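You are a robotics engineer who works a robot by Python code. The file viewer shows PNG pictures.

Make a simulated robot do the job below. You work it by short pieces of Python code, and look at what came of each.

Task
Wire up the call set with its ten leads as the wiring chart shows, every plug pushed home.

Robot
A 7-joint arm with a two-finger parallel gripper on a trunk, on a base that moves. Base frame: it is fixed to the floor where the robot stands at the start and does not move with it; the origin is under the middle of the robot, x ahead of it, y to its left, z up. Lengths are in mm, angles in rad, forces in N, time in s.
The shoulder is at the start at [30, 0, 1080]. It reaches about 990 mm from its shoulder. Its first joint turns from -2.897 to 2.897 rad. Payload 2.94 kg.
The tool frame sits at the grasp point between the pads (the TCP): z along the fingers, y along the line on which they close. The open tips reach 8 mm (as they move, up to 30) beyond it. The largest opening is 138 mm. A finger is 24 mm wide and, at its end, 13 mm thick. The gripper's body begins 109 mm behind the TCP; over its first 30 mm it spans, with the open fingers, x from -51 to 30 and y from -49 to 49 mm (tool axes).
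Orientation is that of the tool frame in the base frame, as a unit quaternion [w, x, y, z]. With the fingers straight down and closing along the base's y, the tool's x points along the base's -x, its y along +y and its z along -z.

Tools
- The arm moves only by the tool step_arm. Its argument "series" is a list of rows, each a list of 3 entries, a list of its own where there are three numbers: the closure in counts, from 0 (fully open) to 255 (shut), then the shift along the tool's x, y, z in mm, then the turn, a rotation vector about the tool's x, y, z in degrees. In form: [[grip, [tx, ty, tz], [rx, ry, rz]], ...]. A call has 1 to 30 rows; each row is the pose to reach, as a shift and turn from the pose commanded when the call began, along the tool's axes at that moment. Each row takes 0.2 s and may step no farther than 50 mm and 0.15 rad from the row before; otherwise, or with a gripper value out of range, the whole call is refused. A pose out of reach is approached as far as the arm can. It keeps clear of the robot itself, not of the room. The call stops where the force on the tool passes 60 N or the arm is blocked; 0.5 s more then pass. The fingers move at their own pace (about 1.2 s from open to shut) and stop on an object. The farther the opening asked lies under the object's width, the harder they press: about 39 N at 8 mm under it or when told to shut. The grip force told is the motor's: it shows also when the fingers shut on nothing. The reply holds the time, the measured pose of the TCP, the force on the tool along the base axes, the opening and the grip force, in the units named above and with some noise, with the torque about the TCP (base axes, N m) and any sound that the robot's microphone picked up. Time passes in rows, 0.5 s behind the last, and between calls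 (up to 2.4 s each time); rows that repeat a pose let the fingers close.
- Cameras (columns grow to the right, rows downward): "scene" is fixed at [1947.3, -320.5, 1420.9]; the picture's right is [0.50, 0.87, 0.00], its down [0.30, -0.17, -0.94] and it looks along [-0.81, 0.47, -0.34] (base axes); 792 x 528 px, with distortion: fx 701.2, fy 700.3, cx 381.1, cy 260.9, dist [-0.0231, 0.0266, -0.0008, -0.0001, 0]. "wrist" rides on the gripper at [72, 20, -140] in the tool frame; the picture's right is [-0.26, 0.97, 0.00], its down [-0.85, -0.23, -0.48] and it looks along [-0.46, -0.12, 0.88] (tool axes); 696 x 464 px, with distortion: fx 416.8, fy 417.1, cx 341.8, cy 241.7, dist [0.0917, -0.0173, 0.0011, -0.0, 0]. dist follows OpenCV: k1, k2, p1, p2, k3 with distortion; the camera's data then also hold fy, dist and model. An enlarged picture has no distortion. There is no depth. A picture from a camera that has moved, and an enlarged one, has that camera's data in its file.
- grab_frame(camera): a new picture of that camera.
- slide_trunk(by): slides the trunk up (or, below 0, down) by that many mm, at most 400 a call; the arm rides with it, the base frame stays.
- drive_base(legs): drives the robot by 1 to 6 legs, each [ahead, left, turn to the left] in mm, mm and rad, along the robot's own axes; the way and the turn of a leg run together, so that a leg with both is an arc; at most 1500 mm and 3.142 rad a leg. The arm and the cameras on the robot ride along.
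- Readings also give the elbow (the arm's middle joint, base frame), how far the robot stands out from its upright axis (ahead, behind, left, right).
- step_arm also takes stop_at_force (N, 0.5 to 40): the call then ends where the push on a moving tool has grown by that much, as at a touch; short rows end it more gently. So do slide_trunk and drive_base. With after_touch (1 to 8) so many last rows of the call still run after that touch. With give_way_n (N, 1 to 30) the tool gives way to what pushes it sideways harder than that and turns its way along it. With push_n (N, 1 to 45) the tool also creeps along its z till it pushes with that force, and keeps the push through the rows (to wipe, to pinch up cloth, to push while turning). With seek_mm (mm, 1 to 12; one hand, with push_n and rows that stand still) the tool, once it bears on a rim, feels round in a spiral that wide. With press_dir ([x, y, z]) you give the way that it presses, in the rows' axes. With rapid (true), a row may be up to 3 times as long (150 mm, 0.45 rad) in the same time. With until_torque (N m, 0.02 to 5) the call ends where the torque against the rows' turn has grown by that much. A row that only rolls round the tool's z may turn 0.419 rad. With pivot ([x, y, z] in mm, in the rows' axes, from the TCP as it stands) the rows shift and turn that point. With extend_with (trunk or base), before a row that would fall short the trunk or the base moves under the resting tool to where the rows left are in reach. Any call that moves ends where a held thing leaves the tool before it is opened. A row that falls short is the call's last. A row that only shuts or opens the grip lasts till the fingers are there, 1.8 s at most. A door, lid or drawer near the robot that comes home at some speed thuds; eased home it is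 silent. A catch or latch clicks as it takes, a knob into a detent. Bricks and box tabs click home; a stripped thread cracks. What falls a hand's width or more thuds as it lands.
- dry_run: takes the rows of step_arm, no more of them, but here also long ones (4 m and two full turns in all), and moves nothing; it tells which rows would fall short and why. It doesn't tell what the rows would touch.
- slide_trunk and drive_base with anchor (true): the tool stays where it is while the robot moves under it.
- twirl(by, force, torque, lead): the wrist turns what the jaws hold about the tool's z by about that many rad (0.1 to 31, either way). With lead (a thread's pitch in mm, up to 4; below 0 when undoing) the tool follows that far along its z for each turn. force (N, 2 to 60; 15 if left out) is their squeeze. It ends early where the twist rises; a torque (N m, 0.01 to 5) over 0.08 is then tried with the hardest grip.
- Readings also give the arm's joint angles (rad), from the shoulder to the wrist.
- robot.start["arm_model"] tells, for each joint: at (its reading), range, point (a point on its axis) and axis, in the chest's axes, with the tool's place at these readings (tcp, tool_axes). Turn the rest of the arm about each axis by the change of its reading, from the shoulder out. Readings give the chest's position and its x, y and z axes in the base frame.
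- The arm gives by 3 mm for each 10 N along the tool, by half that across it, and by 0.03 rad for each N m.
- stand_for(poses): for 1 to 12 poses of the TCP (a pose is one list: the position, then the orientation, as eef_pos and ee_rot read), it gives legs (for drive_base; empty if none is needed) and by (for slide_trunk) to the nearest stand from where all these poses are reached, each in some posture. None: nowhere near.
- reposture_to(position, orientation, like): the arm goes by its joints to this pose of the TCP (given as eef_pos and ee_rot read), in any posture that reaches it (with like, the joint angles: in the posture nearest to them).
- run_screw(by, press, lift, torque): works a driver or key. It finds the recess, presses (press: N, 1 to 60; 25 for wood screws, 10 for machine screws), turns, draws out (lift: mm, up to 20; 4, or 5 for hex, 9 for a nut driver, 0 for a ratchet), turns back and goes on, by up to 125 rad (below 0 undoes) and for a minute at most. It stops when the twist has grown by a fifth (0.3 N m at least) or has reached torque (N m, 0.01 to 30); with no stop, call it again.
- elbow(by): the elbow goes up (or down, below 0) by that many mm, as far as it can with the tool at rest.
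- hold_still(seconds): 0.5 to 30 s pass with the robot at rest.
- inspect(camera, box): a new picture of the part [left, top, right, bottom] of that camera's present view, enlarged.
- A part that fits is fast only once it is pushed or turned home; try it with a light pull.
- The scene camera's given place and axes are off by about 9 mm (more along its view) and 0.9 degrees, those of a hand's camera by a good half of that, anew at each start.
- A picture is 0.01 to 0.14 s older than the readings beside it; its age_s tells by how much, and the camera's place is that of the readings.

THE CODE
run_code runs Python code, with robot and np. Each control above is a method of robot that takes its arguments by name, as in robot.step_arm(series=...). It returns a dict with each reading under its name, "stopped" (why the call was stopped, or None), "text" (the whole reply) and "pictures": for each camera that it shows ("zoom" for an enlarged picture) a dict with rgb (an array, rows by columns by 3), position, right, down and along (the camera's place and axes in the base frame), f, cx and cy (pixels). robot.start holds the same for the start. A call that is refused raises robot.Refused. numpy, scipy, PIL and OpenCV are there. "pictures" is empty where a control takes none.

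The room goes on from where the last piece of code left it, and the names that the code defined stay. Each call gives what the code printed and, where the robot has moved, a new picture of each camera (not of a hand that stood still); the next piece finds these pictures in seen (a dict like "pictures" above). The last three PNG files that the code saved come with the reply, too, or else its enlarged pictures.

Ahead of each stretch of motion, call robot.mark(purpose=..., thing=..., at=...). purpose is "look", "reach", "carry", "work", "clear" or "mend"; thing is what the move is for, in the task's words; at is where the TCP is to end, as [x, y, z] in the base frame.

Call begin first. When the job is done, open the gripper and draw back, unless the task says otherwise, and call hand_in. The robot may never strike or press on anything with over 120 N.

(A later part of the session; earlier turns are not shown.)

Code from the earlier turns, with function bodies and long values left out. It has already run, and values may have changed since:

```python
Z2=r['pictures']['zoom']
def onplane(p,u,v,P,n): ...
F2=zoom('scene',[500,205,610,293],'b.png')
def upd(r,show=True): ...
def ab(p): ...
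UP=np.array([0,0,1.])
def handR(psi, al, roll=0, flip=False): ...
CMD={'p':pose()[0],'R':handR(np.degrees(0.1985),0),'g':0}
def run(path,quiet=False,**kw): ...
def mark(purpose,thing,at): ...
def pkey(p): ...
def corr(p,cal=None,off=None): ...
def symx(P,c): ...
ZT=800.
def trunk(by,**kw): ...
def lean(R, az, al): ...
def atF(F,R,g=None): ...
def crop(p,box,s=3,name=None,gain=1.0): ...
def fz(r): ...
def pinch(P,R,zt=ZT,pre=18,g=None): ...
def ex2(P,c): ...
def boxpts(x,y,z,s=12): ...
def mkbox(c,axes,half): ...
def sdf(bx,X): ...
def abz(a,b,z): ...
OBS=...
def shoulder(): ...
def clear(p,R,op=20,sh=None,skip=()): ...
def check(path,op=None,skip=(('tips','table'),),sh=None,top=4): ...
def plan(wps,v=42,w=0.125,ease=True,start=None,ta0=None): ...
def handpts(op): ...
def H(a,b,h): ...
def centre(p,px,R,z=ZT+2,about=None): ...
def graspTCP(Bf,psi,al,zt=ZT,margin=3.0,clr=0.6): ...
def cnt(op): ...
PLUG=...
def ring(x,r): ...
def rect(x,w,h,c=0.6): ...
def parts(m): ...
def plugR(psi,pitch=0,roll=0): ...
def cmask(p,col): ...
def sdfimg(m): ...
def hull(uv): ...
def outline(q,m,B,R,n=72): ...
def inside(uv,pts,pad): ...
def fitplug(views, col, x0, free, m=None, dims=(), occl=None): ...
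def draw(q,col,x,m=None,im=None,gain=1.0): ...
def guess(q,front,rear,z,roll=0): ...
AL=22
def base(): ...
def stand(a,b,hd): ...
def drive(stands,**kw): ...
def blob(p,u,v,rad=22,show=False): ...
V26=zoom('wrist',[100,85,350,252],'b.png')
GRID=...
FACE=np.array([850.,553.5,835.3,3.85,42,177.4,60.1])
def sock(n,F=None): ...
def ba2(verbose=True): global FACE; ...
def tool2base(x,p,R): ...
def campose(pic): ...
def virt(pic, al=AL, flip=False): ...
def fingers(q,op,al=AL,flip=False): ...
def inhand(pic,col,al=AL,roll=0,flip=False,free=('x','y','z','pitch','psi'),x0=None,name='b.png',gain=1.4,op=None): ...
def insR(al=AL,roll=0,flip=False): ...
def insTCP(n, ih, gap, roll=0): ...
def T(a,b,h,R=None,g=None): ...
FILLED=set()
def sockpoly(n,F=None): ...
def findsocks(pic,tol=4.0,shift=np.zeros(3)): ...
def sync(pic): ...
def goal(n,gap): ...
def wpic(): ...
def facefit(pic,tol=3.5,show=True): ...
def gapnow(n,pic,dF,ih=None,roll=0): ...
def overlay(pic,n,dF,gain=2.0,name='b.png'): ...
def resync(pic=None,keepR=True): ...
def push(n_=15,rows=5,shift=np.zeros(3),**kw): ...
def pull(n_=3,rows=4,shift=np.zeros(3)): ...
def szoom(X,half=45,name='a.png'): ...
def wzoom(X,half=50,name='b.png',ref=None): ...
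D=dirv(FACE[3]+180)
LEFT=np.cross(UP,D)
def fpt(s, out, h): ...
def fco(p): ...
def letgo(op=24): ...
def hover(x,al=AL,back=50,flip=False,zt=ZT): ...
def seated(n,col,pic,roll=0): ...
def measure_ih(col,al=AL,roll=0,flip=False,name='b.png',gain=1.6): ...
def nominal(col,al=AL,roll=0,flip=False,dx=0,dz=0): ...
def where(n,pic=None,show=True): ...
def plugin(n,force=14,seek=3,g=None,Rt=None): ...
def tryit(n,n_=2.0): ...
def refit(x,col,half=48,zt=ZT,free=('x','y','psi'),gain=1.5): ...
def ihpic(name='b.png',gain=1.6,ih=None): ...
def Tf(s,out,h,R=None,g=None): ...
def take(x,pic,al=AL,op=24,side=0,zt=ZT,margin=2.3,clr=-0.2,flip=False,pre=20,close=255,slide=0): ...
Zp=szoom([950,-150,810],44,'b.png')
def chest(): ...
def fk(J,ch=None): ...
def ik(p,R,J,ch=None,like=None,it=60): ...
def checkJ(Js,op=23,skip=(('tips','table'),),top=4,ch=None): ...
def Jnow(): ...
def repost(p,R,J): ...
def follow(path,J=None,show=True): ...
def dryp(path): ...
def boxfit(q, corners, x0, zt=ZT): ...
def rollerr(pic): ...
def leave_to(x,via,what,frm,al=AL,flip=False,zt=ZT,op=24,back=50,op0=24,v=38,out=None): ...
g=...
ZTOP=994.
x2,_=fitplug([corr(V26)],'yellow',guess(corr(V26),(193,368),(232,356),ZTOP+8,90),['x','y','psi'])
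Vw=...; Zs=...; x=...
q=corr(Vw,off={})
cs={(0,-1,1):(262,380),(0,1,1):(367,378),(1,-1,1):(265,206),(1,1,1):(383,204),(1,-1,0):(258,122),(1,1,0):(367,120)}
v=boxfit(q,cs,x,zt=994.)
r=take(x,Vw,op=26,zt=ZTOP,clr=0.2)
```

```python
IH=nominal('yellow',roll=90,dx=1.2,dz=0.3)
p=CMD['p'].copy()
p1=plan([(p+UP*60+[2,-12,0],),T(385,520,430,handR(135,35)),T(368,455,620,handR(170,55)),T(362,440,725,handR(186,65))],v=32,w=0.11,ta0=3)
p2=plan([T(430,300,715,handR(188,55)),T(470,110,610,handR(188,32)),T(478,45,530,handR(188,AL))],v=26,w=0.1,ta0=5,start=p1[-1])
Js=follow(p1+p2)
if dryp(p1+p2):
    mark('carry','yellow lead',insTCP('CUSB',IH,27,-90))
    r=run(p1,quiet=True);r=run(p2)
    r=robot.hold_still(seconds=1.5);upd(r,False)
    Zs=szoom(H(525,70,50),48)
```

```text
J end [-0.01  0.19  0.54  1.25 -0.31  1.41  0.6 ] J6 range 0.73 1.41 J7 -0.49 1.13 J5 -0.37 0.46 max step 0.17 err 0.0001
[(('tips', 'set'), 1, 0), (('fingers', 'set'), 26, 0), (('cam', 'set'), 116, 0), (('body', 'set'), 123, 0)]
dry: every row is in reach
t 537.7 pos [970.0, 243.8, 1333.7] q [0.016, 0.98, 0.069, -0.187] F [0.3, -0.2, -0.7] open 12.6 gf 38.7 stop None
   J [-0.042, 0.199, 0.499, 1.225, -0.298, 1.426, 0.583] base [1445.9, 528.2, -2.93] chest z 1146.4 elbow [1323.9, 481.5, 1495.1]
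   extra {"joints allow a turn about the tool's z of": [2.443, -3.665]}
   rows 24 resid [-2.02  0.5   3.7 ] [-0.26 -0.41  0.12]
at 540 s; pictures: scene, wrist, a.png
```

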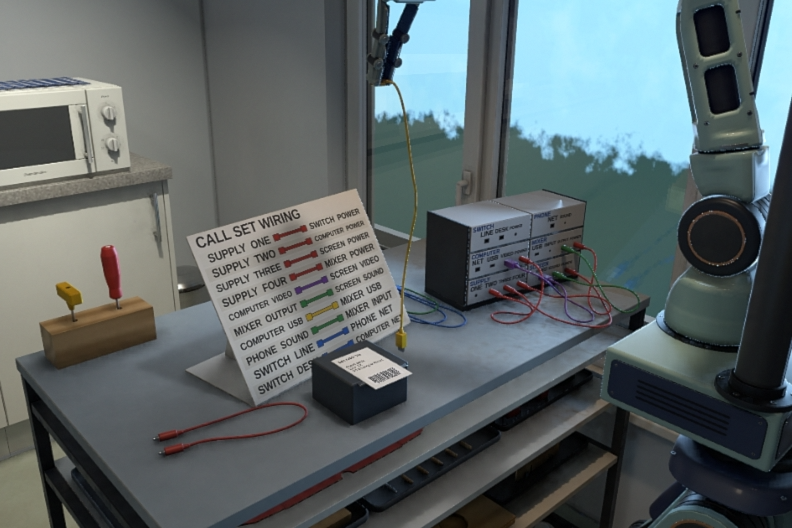

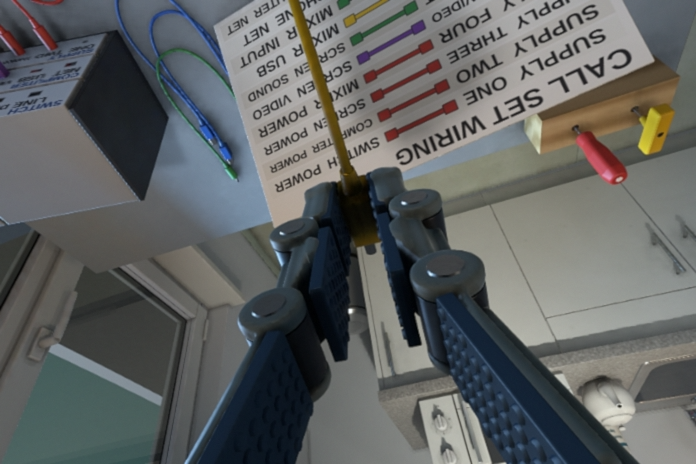

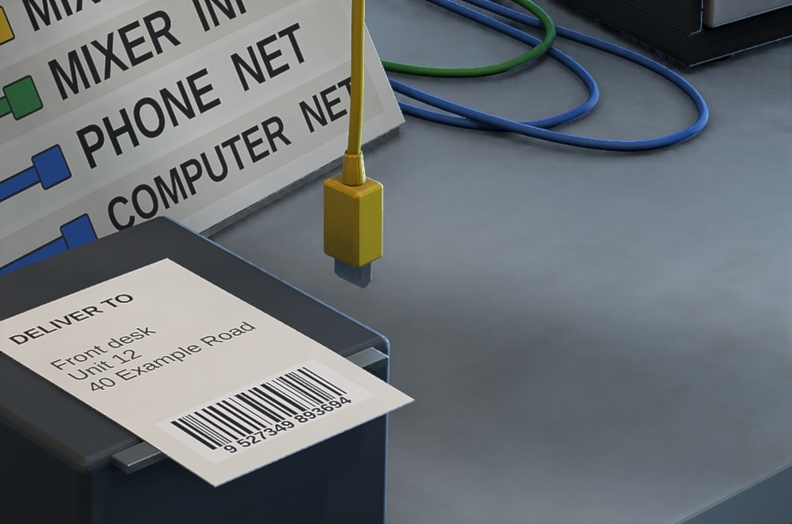

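```python
resync();Ri=insR();Rr=insR(AL,-90);hv=insTCP('CUSB',IH,28,-90)
path=plan([T(478,60,494),T(482,130,468),T(490,235,410,Ri),T(502,335,310,insR(AL,-25)),T(512,375,195,insR(AL,-70)),(hv-D*10+UP*30,Rr),(hv,Rr)],v=27,w=0.11)
Js=follow(path+[(insTCP('CUSB',IH,0,-90),Rr,255)])
if dryp(path):
    mark('carry','yellow plug to COMPUTER USB',hv);r=run(path)
    g,pic=where('CUSB');V=ihpic('c.png');print(rollerr(pic))
    Zs=szoom(H(520,90,5),44)
```

```text
J end [-0.22  1.25  0.02  1.67 -1.59  1.58  1.34] J6 range 0.79 1.6 J7 0.15 1.42 J5 -1.59 -0.07 max step 0.19 err 0.0001
[(('tips', 'set'), 3, 29), (('fingers', 'set'), 12, 29), (('fore', 'table'), 44, 29), (('fore', 'parcel'), 47, 28)]
dry: every row is in reach
t 547.8 pos [911.2, 566.8, 895.8] q [-0.687, 0.692, 0.16, -0.156] F [0.1, 0.6, -0.4] open 12.6 gf 38.5 stop None
   J [-0.22, 1.218, 0.052, 1.768, -1.578, 1.609, 1.412] base [1445.9, 528.2, -2.93] chest z 1145.8 elbow [1101.3, 375.8, 1239.1]
   extra {"joints allow a turn about the tool's z of": [1.571, -4.363]}
   rows 29 resid [ 4.93 -3.34 -0.29] [-0.32 -0.41 -0.1 ]
face shift (in,left,up) [-0.02 -0.65  1.47] ['ONE', 'CNET', 'CUSB', 'DESK', 'SWPOWER', 'PNET'] max px 0.38
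gap,left,up [31.25  5.04 -2.97]
[-0.4  -0.37  0.  ]
at 548 s; pictures: scene, wrist, c.png, a.png
```

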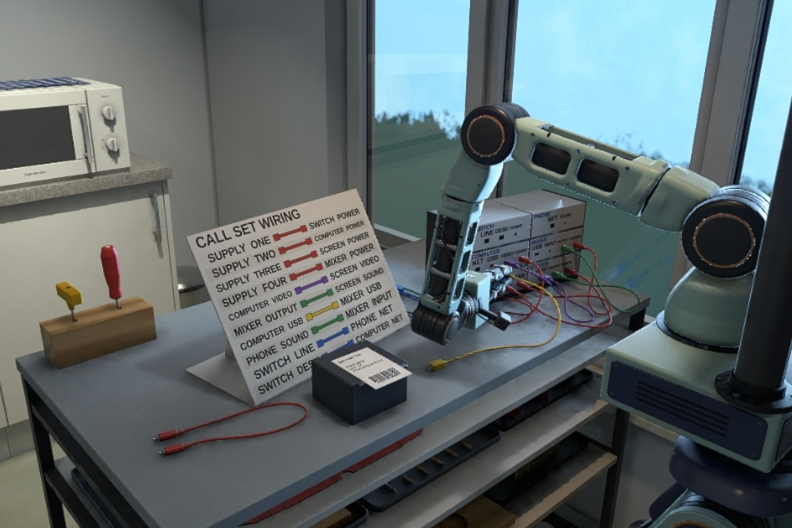

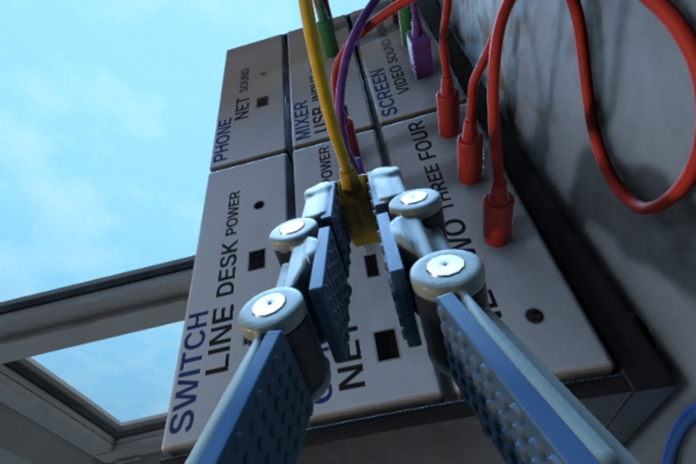

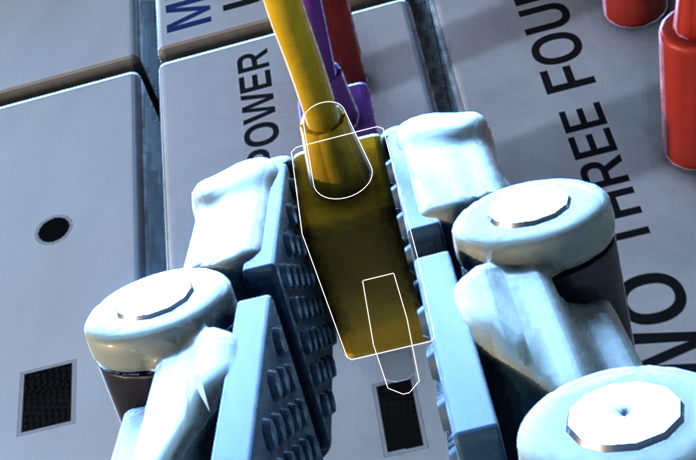

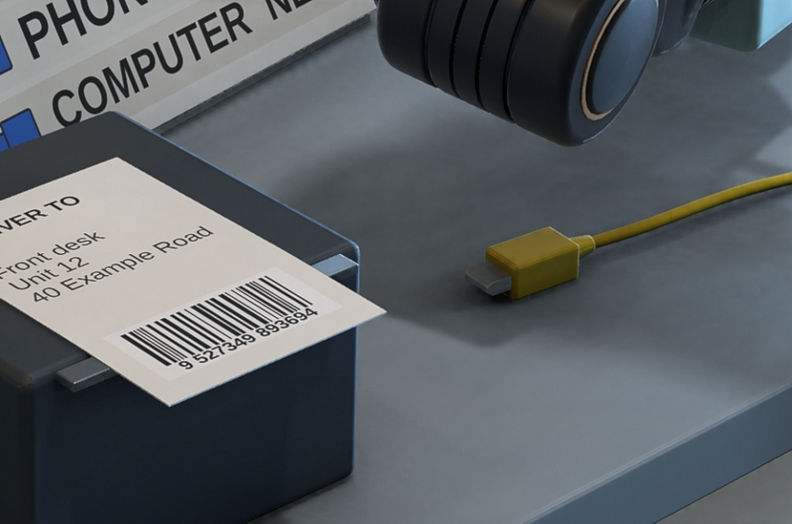

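```python
Zs_y=Zs;PLUG['yellow']['tip']=11.5
CMD['R']=campose(pic)[1]
r,g=plugin('CUSB',g=g,force=16,Rt=Rr)
if 'snap' in r['text']: r,g=tryit('CUSB')
V=ihpic('c.png')
```

```text
t 552.6 F [3.6, -1.0, 0.9] ['heard: snap', 'stopped in row 5: it sank and bears again, or is held from two sides; the commanded pose is now the measured one']
gap,left,up [ 1.26  0.85 -0.23]
pull: F [-2.9, -1.2, 2.4] [-2.39, -0.01, 1.75] None
gap,left,up [ 1.36  0.84 -0.22]
at 554 s; pictures: scene, wrist, c.png
```

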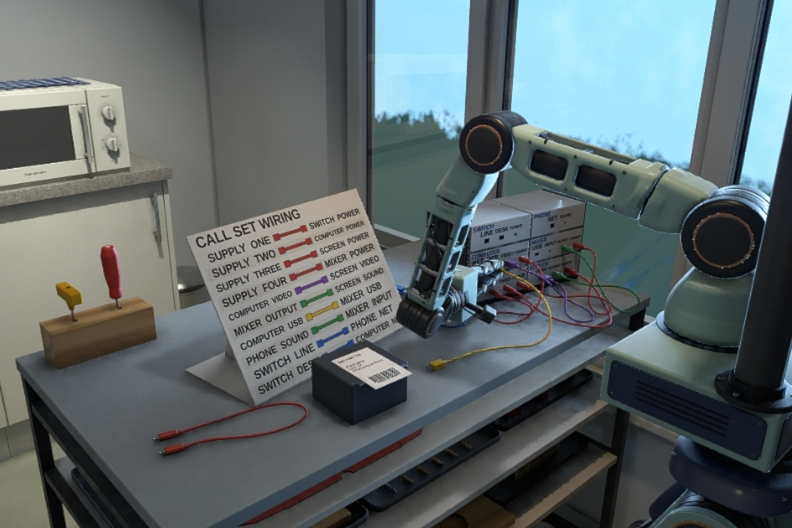

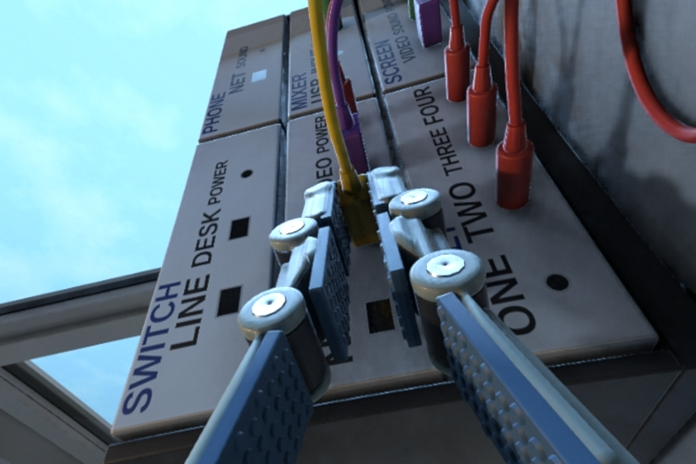

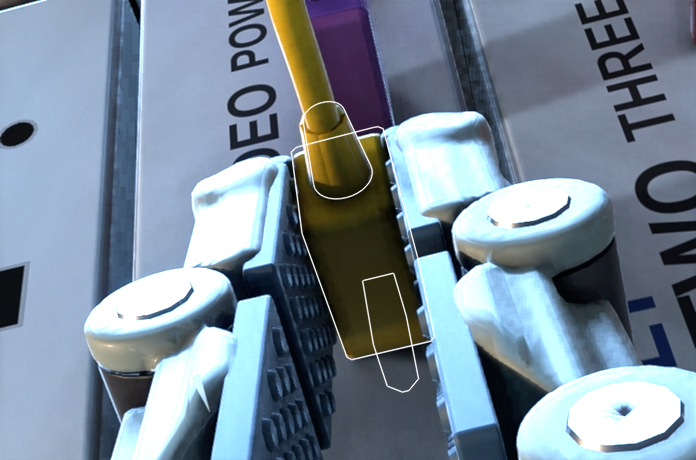

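```python
FILLED.add('CUSB');PLUG['yellow'].update(w=15.8,L=25.2)
q=corr(Zs_y);x,_=fitplug([q],'yellow',guess(q,(499,273),(563,250),806),['x','y','psi']);print(ab([x['x'],x['y']]))
r=leave_to(x,[Tf(-30,70,175,insR(AL,-62)),Tf(-150,90,200,handR(228,18,-15))],'second plug of the yellow lead','COMPUTER USB',op=28)
if r: x,Vw=refit(x,'yellow',half=55)
```

```text
yellow {'x': 1025.2, 'y': 318.7, 'z': 806.0, 'psi': -84.5, 'pitch': 0.0, 'roll': 0.0} {} median err 0.20, inliers 100%
[545.13 108.35]
J end [ 0.75  0.96  0.88  2.08 -0.76  0.44 -0.88] J6 range 0.4 1.65 J7 -0.93 1.36 J5 -1.54 -0.5 max step 0.29 err 0.0001
[(('tips', 'set'), 11, 0), (('fingers', 'set'), 18, 0), (('fore', 'parcel'), 18, 1), (('fingers', 'table'), 25, 23)]
dry: every row is in reach
t 559.5 pos [1022.4, 351.6, 883.9] q [0.14, 0.664, 0.723, -0.129] F [0.0, 0.6, 0.3] open 26.6 gf 0.1 stop None
   J [0.853, 0.883, 1.011, 2.107, -0.679, 0.543, -0.918] base [1445.9, 528.2, -2.93] chest z 1146.2 elbow [1170.5, 675.3, 1360.7]
   extra {"joints allow a turn about the tool's z of": [5.411, -2.443]}
   rows 23 resid [ 0.4  -0.49  3.37] [ 0.05  0.04 -0.62]
yellow {'x': 1022.3, 'y': 321.5, 'z': 806.0, 'psi': -86.2, 'pitch': 0.0, 'roll': 0.0} {} median err 0.13, inliers 95%
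at 559 s; pictures: scene, wrist, b.png
```

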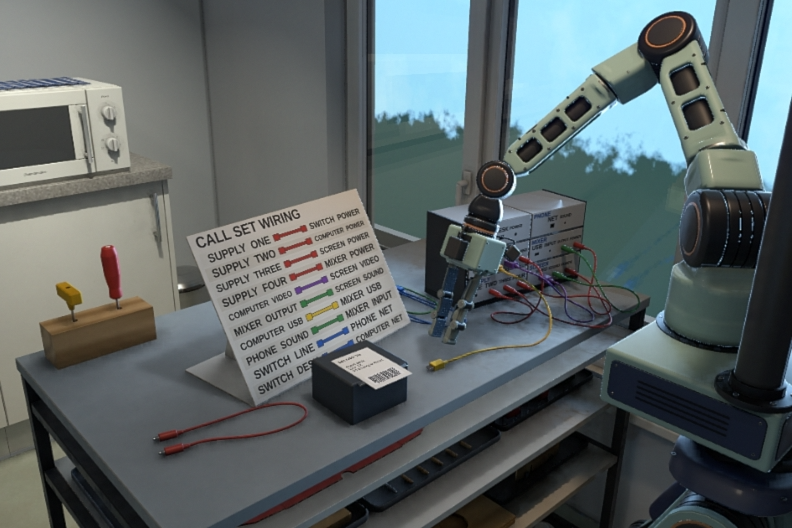

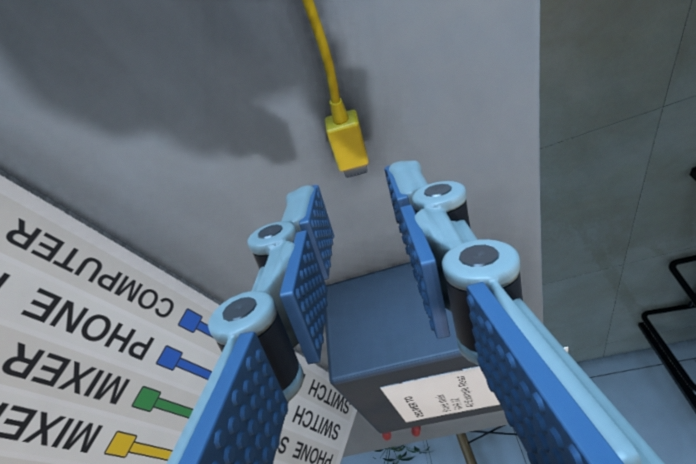

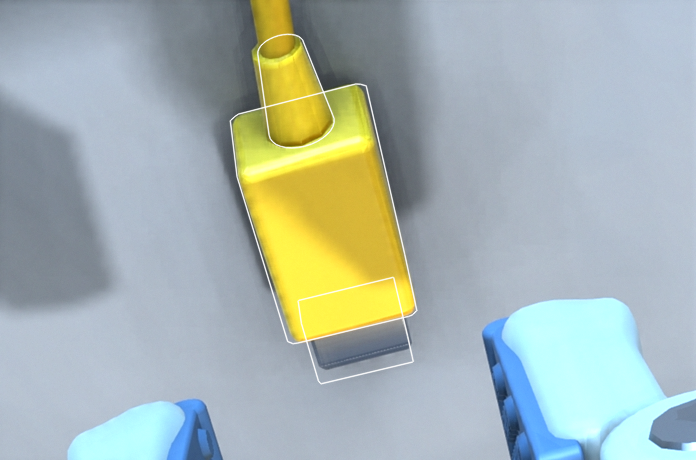

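```python
x['psi']+=1.2;PLUG['yellow']['tip']=10.5;CMD['R']=campose(Vw)[1]
r=take(x,Vw,op=28)
IH=nominal('yellow',dx=0.4)
if 14<r['opening']<18:
    Ri=insR();hv=insTCP('MUSB',IH,27);p=CMD['p'].copy()
    path=plan([(p+UP*55+[0,10,0],),Tf(-50,140,200,handR(238,AL)),Tf(140,115,200,handR(192,AL)),(hv-D*18+UP*20,Ri),(hv,)],v=32,w=0.11);Js=follow(path)
    if dryp(path):
        mark('carry','plug to MIXER USB',hv);r=run(path)
        g,pic=where('MUSB');V=ihpic('c.png');print(rollerr(pic))
```

```text
down [ 2.23 -0.38  0.05] [-0.3, 0.0, 1.2] 26.6
gripped: opening 15.6 force [0.11, 0.03, 1.02]
J end [ 1.17  0.69  0.63  1.87 -0.49  0.39 -0.15] J6 range 0.39 0.65 J7 -0.93 -0.15 J5 -0.77 -0.32 max step 0.11 err 0.0
[(('tips', 'set'), 29, 21), (('fingers', 'table'), 32, 0), (('fingers', 'set'), 38, 21), (('body', 'set'), 63, 21)]
dry: every row is in reach
t 566.8 pos [893.7, 728.2, 918.6] q [0.007, 0.982, 0.034, -0.187] F [-0.3, 1.1, -0.1] open 15.6 gf 38.6 stop None
   J [1.143, 0.684, 0.6, 1.876, -0.454, 0.379, -0.175] base [1445.9, 528.2, -2.93] chest z 1145.6 elbow [1255.1, 710.5, 1408.7]
   extra {"joints allow a turn about the tool's z of": [4.363, -3.316]}
   rows 22 resid [ 0.05 -0.34 -3.49] [-0.03 -0.44  0.07]
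face shift (in,left,up) [-0.74  0.12 -0.36] ['SWPOWER', 'MUSB', 'PSOUND'] max px 0.69
gap,left,up [25.75  1.16 -4.11]
[-0.14 -0.36  0.03]
at 567 s; pictures: scene, wrist, c.png
```

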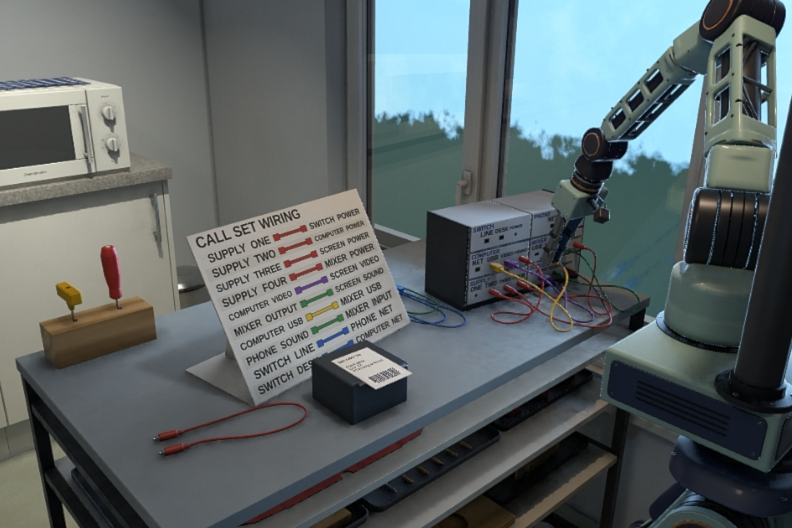

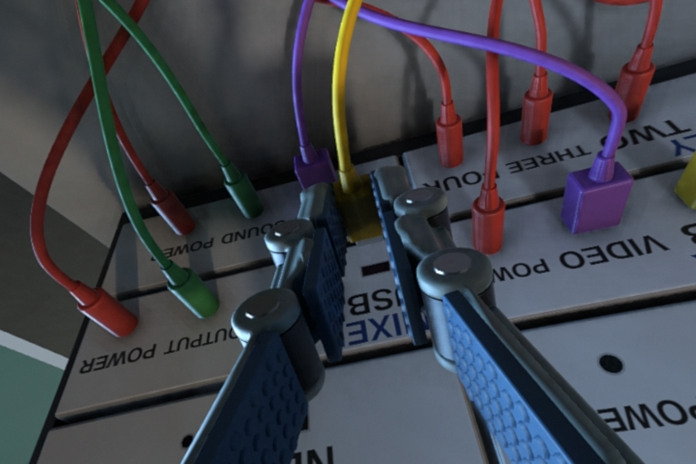

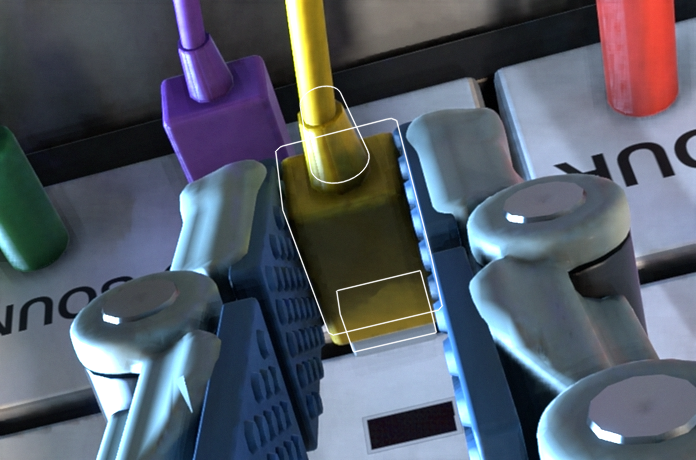

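```python
IH=nominal('yellow',dx=1.7,dz=0.3);g,pic=where('MUSB',pic)
CMD['R']=campose(pic)[1]
r,g=plugin('MUSB',g=g,force=16,Rt=insR())
if 'snap' in r['text']:
    r,g=tryit('MUSB');FILLED.add('MUSB')
    q=corr(Zp);x,_=fitplug([q],'red',guess(q,(438,480),(543,452),806.1),['x','y','psi'])
    r=leave_to(x,[Tf(140,90,220,handR(200,AL)),T(520,100,230,handR(245,20)),T(500,-220,170,handR(266,AL))],'fourth red lead','MIXER USB',op=24,op0=26,v=44)
    if r:
        x,Vw=refit(x,'red')
        Zs=szoom(fpt(150,20,70),44)
        for n in ('CUSB','MUSB'): seated(n,'yellow',Zs)
```

```text
face shift (in,left,up) [-0.74  0.12 -0.36] ['SWPOWER', 'MUSB', 'PSOUND'] max px 0.69
gap,left,up [24.45  1.16 -3.81]
t 571.2 F [3.7, -0.1, 3.1] ['heard: snap', 'stopped in row 5: it sank and bears again, or is held from two sides; the commanded pose is now the measured one']
gap,left,up [ 0.85 -0.04  0.6 ]
pull: F [-4.4, 0.1, -0.7] [-2.31, 0.3, 0.21] None
gap,left,up [0.94 0.02 0.54]
red {'x': 1044.7, 'y': -164.5, 'z': 806.1, 'psi': -92.1, 'pitch': 0.0, 'roll': 0.0} {} median err 0.08, inliers 100%
J end [-0.49  1.35  0.77  0.86 -0.71  0.8  -0.29] J6 range 0.5 0.83 J7 -0.7 -0.15 J5 -0.71 -0.25 max step 0.16 err 0.0001
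[(('tips', 'set'), 11, 0), (('fingers', 'set'), 18, 0), (('fingers', 'table'), 25, 26), (('body', 'set'), 56, 0)]
dry: every row is in reach
t 578.9 pos [1051.5, -131.0, 883.9] q [0.133, 0.707, 0.681, -0.134] F [1.0, 0.3, -0.1] open 23.3 gf 0.1 stop None
   J [-0.457, 1.236, 0.77, 0.951, -0.67, 0.834, -0.274] base [1445.9, 528.2, -2.93] chest z 1145.3 elbow [1160.9, 290.8, 1241.3]
   extra {"joints allow a turn about the tool's z of": [3.84, -2.793]}
   rows 26 resid [5.53 0.05 3.37] [ 0.22 -0.33  0.03]
red {'x': 1042.6, 'y': -164.1, 'z': 806.1, 'psi': -92.0, 'pitch': 0.0, 'roll': 0.0} {} median err 0.06, inliers 100%
yellow {'x': 852.4, 'y': 590.3, 'z': 895.9, 'psi': 183.9, 'pitch': 0.0, 'roll': 0.0} {} median err 0.22, inliers 94%
CUSB gap 0.9 up -0.1
yellow {'x': 842.8, 'y': 724.9, 'z': 897.2, 'psi': 183.9, 'pitch': 0.0, 'roll': 0.0} {} median err 0.52, inliers 48%
MUSB gap 0.5 up 1.2
at 579 s; pictures: scene, wrist, b.png, a.png
```

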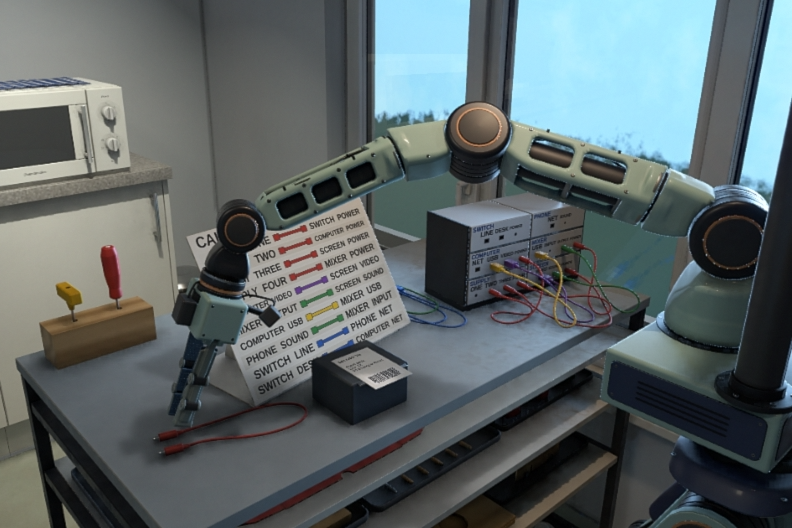

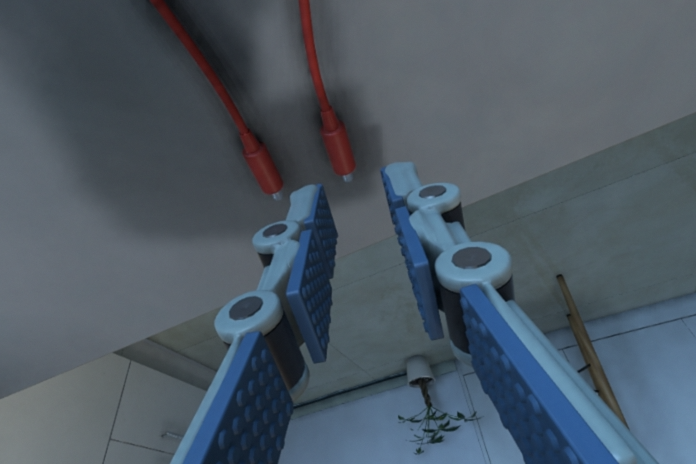

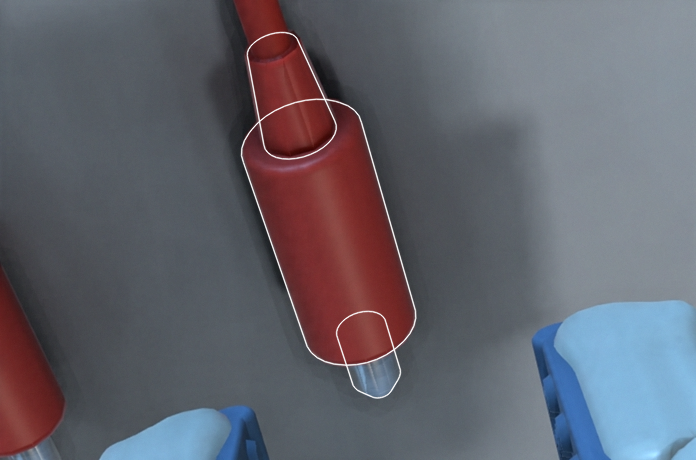

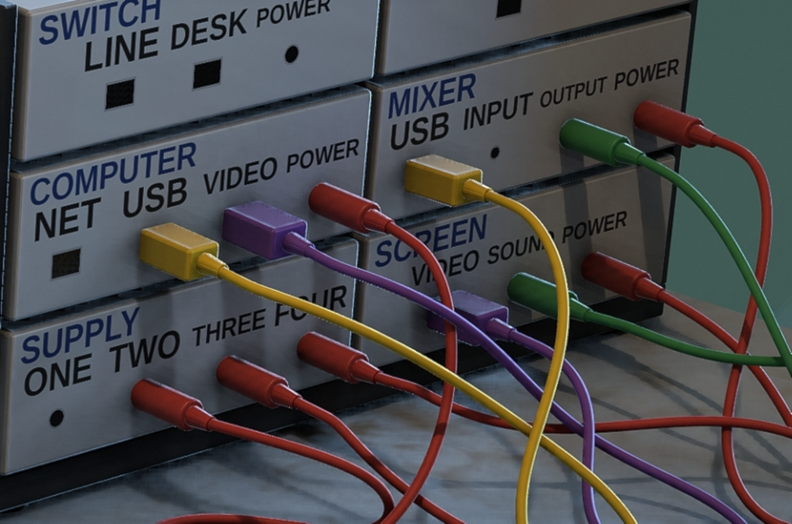

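```python
import inspect as _i
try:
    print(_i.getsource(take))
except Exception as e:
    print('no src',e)
import dis
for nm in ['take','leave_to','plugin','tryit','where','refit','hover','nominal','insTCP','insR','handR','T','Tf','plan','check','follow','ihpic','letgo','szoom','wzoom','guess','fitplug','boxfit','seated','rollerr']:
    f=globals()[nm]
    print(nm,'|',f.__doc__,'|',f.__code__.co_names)
from PIL import Image
r1=robot.grab_frame(camera='scene'); r2=robot.grab_frame(camera='wrist')
Image.fromarray(r1['pictures']['scene']['rgb']).save('a.png')
Image.fromarray(r2['pictures']['wrist']['rgb']).save('b.png')
print(r2['text'])
```

```text
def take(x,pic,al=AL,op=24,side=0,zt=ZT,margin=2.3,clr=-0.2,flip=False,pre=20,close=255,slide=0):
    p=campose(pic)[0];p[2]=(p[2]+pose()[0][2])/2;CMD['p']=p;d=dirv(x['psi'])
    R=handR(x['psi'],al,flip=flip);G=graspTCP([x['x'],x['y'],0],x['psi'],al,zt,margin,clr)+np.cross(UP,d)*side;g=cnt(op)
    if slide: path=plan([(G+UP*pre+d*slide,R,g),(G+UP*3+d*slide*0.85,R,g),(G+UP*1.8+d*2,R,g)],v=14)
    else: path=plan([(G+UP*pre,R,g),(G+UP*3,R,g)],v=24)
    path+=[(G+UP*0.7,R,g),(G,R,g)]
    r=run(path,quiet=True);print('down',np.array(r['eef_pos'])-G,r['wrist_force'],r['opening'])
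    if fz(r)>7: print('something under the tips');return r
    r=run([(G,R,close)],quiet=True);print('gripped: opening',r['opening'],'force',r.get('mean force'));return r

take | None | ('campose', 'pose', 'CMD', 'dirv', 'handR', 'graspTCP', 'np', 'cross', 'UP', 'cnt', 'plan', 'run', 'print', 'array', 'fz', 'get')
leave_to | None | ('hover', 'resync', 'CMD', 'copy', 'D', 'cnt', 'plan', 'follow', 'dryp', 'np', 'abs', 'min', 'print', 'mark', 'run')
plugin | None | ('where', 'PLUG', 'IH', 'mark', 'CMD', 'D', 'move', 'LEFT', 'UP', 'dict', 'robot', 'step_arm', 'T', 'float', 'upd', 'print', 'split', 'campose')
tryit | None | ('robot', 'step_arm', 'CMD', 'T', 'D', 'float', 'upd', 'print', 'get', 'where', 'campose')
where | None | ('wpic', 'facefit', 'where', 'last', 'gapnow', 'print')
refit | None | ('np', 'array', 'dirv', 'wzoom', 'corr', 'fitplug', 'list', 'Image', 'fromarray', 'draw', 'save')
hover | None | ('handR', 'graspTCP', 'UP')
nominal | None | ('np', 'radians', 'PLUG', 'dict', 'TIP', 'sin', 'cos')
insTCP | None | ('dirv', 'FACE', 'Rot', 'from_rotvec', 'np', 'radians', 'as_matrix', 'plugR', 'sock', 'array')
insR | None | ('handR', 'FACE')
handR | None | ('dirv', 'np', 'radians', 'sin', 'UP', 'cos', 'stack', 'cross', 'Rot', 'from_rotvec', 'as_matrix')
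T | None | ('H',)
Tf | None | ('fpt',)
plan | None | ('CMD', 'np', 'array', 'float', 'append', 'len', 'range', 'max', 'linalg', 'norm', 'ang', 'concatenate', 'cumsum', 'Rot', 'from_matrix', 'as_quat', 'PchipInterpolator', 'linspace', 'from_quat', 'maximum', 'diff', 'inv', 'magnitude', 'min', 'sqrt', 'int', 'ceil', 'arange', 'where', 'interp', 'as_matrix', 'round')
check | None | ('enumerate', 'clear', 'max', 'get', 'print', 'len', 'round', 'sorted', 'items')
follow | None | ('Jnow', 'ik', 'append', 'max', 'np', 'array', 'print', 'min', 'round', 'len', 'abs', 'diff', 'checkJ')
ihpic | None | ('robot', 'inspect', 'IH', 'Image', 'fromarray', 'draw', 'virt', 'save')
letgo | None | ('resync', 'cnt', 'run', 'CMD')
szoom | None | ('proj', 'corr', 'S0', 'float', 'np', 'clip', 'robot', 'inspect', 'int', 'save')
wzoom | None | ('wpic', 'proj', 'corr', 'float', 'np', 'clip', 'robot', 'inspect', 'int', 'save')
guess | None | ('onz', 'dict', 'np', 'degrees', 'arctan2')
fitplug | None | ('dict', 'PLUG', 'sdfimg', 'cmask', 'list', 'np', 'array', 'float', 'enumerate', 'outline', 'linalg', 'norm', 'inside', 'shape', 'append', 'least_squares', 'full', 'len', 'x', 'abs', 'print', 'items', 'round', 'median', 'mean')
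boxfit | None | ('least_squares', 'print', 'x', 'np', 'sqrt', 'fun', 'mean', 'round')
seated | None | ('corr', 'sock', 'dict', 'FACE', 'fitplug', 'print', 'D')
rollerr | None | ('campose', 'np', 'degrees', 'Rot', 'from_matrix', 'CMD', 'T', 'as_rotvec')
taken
at 579 s; pictures: a.png, b.png
```

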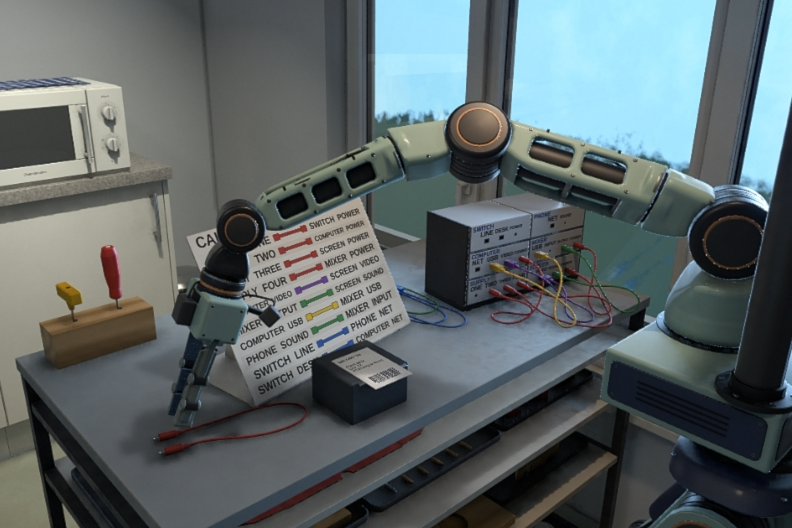

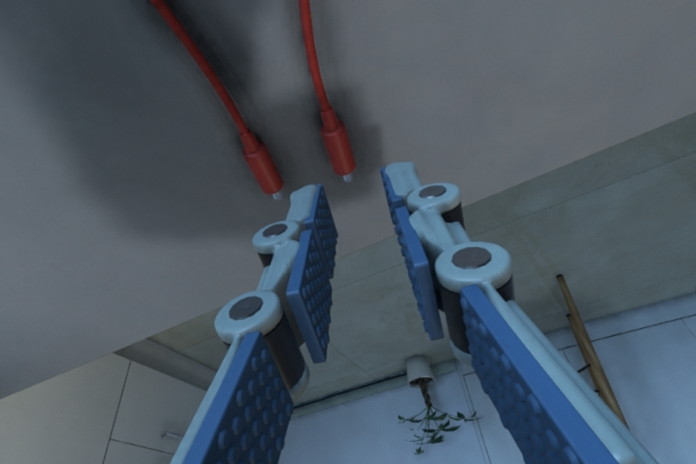

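```python
print(OBS.keys());
for k,v in OBS.items(): print(k,v)
print(GRID);print(FACE,D,LEFT)
for n in GRID: print(n,sock(n).round(1),ab(sock(n)).round(0))
```

```text
dict_keys(['set', 'chart', 'parcel', 'table', 'wall', 'tools', 'tools2', 'block', 'rib0', 'rib1'])
set (array([776.73, 694.91, 899.  ]), array([[ 1.  ,  0.07, -0.  ],
       [-0.07,  1.  , -0.  ],
       [ 0.  ,  0.  ,  1.  ]]), array([ 67.5, 186. ,  99. ]))
chart (array([842.55, 169.81, 932.51]), array([[-0.33,  0.94,  0.  ],
       [-0.47, -0.17,  0.87],
       [ 0.82,  0.29,  0.5 ]]), array([211.74, 153.03,   4.  ]))
parcel (array([1047.37,  163.7 ,  838.  ]), array([[ 0.98,  0.2 ,  0.  ],
       [-0.2 ,  0.98,  0.  ],
       [ 0.  ,  0.  ,  1.  ]]), array([58., 66., 38.]))
table (array([793.17, 310.04, 400.  ]), array([[ 0.98,  0.2 ,  0.  ],
       [-0.2 ,  0.98,  0.  ],
       [ 0.  ,  0.  ,  1.  ]]), array([318., 598., 400.]))
wall (array([ 749.81, 1448.18, 1000.  ]), array([[ 0.98,  0.2 ,  0.  ],
       [-0.2 ,  0.98,  0.  ],
       [ 0.  ,  0.  ,  1.  ]]), array([3000.,  500., 1500.]))
tools (array([ 627., -142.,  900.]), array([[1., 0., 0.],
       [0., 1., 0.],
       [0., 0., 1.]]), array([ 16.,  16., 100.]))
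tools2 (array([ 648., -215.,  880.]), array([[1., 0., 0.],
       [0., 1., 0.],
       [0., 0., 1.]]), array([35., 45., 85.]))
block (array([ 648., -186.,  835.]), array([[ 0.98,  0.2 ,  0.  ],
       [-0.2 ,  0.98,  0.  ],
       [ 0.  ,  0.  ,  1.  ]]), array([ 28., 103.,  35.]))
rib0 (array([858.27,  21.22, 845.  ]), array([[ 0.98,  0.2 ,  0.  ],
       [-0.2 ,  0.98,  0.  ],
       [ 0.  ,  0.  ,  1.  ]]), array([65.,  6., 45.]))
rib1 (array([766.09, 283.11, 845.  ]), array([[ 0.98,  0.2 ,  0.  ],
       [-0.2 ,  0.98,  0.  ],
       [ 0.  ,  0.  ,  1.  ]]), array([65.,  6., 45.]))
{'ONE': (0, 0, 0), 'TWO': (0, 1, 0), 'THREE': (0, 2, 0), 'FOUR': (0, 3, 0), 'CNET': (0, 0, 1), 'CUSB': (0, 1, 1), 'CVIDEO': (0, 2, 1), 'CPOWER': (0, 3, 1), 'LINE': (0, 0.5, 2), 'DESK': (0, 1.5, 2), 'SWPOWER': (0, 2.5, 2), 'SVIDEO': (1, 0.5, 0), 'SSOUND': (1, 1.5, 0), 'SPOWER': (1, 2.5, 0), 'MUSB': (1, 0, 1), 'MINPUT': (1, 1, 1), 'MOUTPUT': (1, 2, 1), 'MPOWER': (1, 3, 1), 'PNET': (1, 1, 2), 'PSOUND': (1, 2, 2)}
[854.4  548.37 836.02   3.91  42.   176.98  59.97] [-1.   -0.07  0.  ] [ 0.07 -1.    0.  ]
ONE [854.4 548.4 836. ] [423. 367.]
TWO [851.5 590.3 836. ] [429. 409.]
THREE [848.7 632.2 836. ] [434. 451.]
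FOUR [845.8 674.1 836. ] [440. 492.]
CNET [854.4 548.4 896. ] [423. 367.]
CUSB [851.5 590.3 896. ] [429. 409.]
CVIDEO [848.7 632.2 896. ] [434. 451.]
CPOWER [845.8 674.1 896. ] [440. 492.]
LINE [853.  569.3 956. ] [426. 388.]
DESK [850.1 611.2 956. ] [432. 430.]
SWPOWER [847.2 653.1 956. ] [437. 471.]
SVIDEO [840.9 745.9 836. ] [450. 564.]
SSOUND [838.  787.8 836. ] [455. 605.]
SPOWER [835.2 829.7 836. ] [461. 647.]
MUSB [842.3 724.9 896. ] [447. 543.]
MINPUT [839.5 766.8 896. ] [452. 584.]
MOUTPUT [836.6 808.7 896. ] [458. 626.]
MPOWER [833.7 850.6 896. ] [463. 668.]
PNET [839.5 766.8 956. ] [452. 584.]
PSOUND [836.6 808.7 956. ] [458. 626.]
at 579 s; pictures: none, as the robot has not moved
```

```python
CMD['R']=campose(Vw)[1]
G=graspTCP([x['x'],x['y'],0],x['psi'],22,ZT,2.3,-0.2)
mark('reach','red lead, first plug',G)
r=take(x,Vw,op=24); IH=nominal('red',dx=0.4)
ihpic('b.png')
print(ab(CMD['p']))
```

```text
down [0.55 0.81 0.75] [0.1, 0.9, 1.6] 23.3
gripped: opening 12.5 force [-0.26, 0.07, -0.02]
[ 471.78 -344.56]
at 581 s; pictures: scene, wrist, b.png
```

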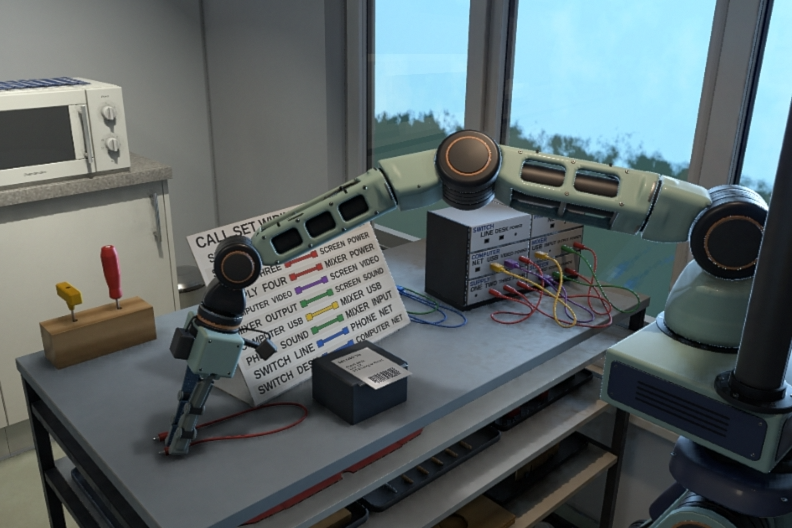

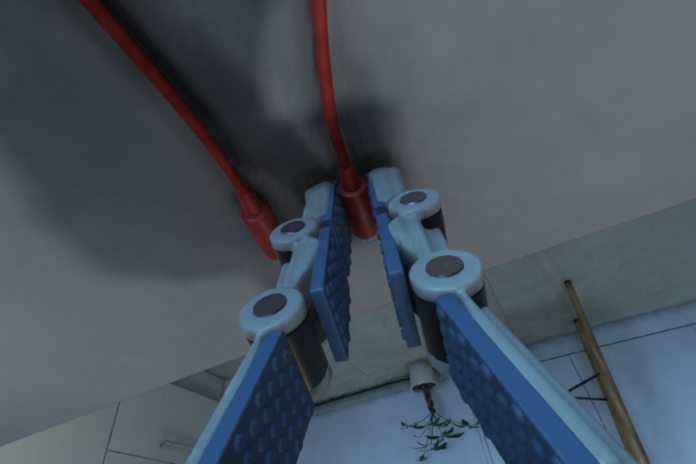

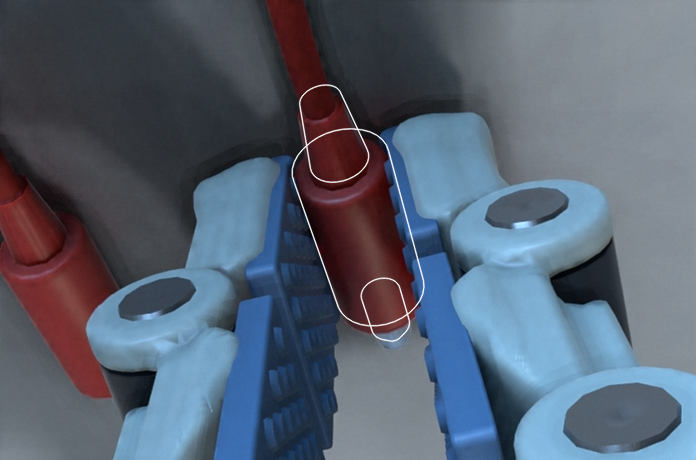

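```python
IH=nominal('red',dx=1.4)
psi0=x['psi']%360
def Rr(f,al=22): return handR(psi0+(FACE[3]+180-psi0)*f,al)
P=insTCP('SWPOWER',IH,28)
print(ab(P),P[2]-ZT, shoulder())
wps=[T(472,-340,70,Rr(0)),T(470,-305,220,Rr(0.03)),T(467,-260,390,Rr(0.15)),T(467,-215,510,Rr(0.35)),T(472,-150,580,Rr(0.6)),T(478,-40,592,Rr(0.85)),T(480,45,570,Rr(1)),T(481,78,495,Rr(1)),T(484,135,465,Rr(1)),T(490,235,412,Rr(1)),T(498,340,320,Rr(1)),(P+UP*45-D*12+LEFT*25,Rr(1)),(P,insR())]
path=plan(wps,v=40,ta0=3)
Js=follow(path);dryp(path);check(path);print(len(path))
print(Js[::4])
```

```text
[490.25 464.51] 181.90901538585604 [1416.57  521.9  1145.3 ]
J end [ 0.96  0.45  0.51  1.97 -0.18  0.42 -0.24] J6 range 0.42 1.87 J7 -0.31 0.75 J5 -0.83 -0.01 max step 0.25 err 0.1236
[(('fingers', 'table'), 31, 0), (('tips', 'set'), 31, 38), (('fingers', 'set'), 40, 38), (('body', 'chart'), 82, 0)]
dry: would fall short: row 13 (row 13: the arm is stretched; short by 20.0 mm and 0.087 rad; another posture of the arm reaches the last pose; with extend_with the robot looks for a place from which the rows are in reach)
39 rows, reach 718 [(('fingers', 'table'), 31, 0), (('tips', 'set'), 31, 38), (('fingers', 'set'), 40, 38), (('body', 'chart'), 82, 0)]
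39
[[-0.49  1.34  0.75  0.86 -0.68  0.8  -0.31]
 [-0.4   1.1   0.8   0.99 -0.62  0.93 -0.28]
 [-0.35  0.88  0.85  0.94 -0.54  1.16 -0.21]
 [-0.43  0.76  0.81  0.64 -0.53  1.49 -0.04]
 [-0.54  0.72  0.88  0.29 -0.83  1.85  0.29]
 [-0.03  0.42  0.94  0.85 -0.64  1.72  0.7 ]
 [ 0.47  0.15  0.95  1.47 -0.35  1.27  0.65]
 [ 0.78 -0.01  0.79  1.79 -0.06  0.98  0.18]
 [ 0.91  0.1   0.66  1.99 -0.02  0.69 -0.11]
 [ 0.98  0.39  0.54  1.99 -0.14  0.46 -0.25]]
at 581 s; pictures: scene, wrist
```

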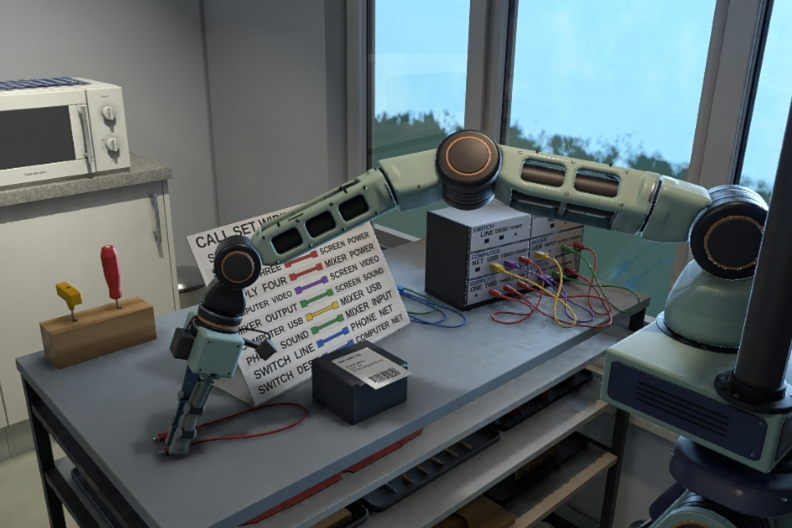

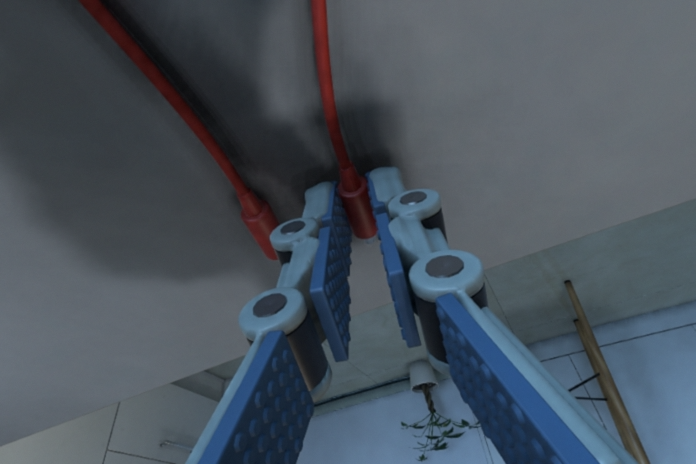

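```python
wps=[T(472,-340,70,Rr(0)),T(471,-305,220,Rr(0.03,25)),T(470,-260,390,Rr(0.15,32)),T(472,-212,510,Rr(0.35,40)),T(480,-145,578,Rr(0.6,44)),T(486,-40,590,Rr(0.85,42)),T(484,45,568,Rr(1,34)),T(482,78,495,Rr(1,27)),T(484,135,465,Rr(1,24)),T(490,235,412,Rr(1)),T(498,340,320,Rr(1)),(P+UP*45-D*12+LEFT*25,Rr(1)),(P,insR())]
path=plan(wps,v=40,ta0=3)
Js=follow(path);ok=dryp(path);check(path);print(len(path))
for i,(p,R,g) in enumerate(path): print(i,ab(p).round(),round(p[2]-ZT),end=' | ')
```

```text
J end [ 0.71  0.41  0.2   1.97  0.16  0.41 -0.53] J6 range 0.41 1.27 J7 -0.53 0.77 J5 -0.68 0.16 max step 0.12 err 0.0001
[(('fingers', 'table'), 31, 0), (('tips', 'set'), 31, 38), (('fingers', 'set'), 40, 38), (('body', 'chart'), 82, 0)]
dry: every row is in reach
39 rows, reach 673 [(('fingers', 'table'), 31, 0), (('tips', 'set'), 31, 38), (('fingers', 'set'), 40, 38), (('body', 'chart'), 82, 0)]
39
0 [ 472. -344.] 38 | 1 [ 472. -342.] 58 | 2 [ 472. -337.] 90 | 3 [ 472. -328.] 128 | 4 [ 471. -319.] 167 | 5 [ 471. -309.] 205 | 6 [ 471. -299.] 243 | 7 [ 471. -290.] 281 | 8 [ 470. -280.] 319 | 9 [ 470. -270.] 357 | 10 [ 470. -259.] 395 | 11 [ 470. -246.] 432 | 12 [ 471. -232.] 469 | 13 [ 472. -215.] 504 | 14 [ 474. -196.] 535 | 15 [ 476. -175.] 559 | 16 [ 479. -151.] 576 | 17 [ 482. -122.] 583 | 18 [484. -87.] 587 | 19 [486. -50.] 590 | 20 [486. -11.] 587 | 21 [485.  26.] 577 | 22 [483.  55.] 554 | 23 [482.  67.] 516 | 24 [482.  90.] 486 | 25 [484. 126.] 469 | 26 [485. 161.] 452 | 27 [487. 196.] 434 | 28 [490. 230.] 415 | 29 [492. 262.] 392 | 30 [495. 291.] 366 | 31 [497. 320.] 339 | 32 [498. 349.] 312 | 33 [500. 379.] 287 | 34 [501. 408.] 261 | 35 [499. 435.] 232 | 36 [495. 453.] 205 | 37 [492. 462.] 188 | 38 [490. 465.] 182 |
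at 581 s; pictures: scene, wrist
```

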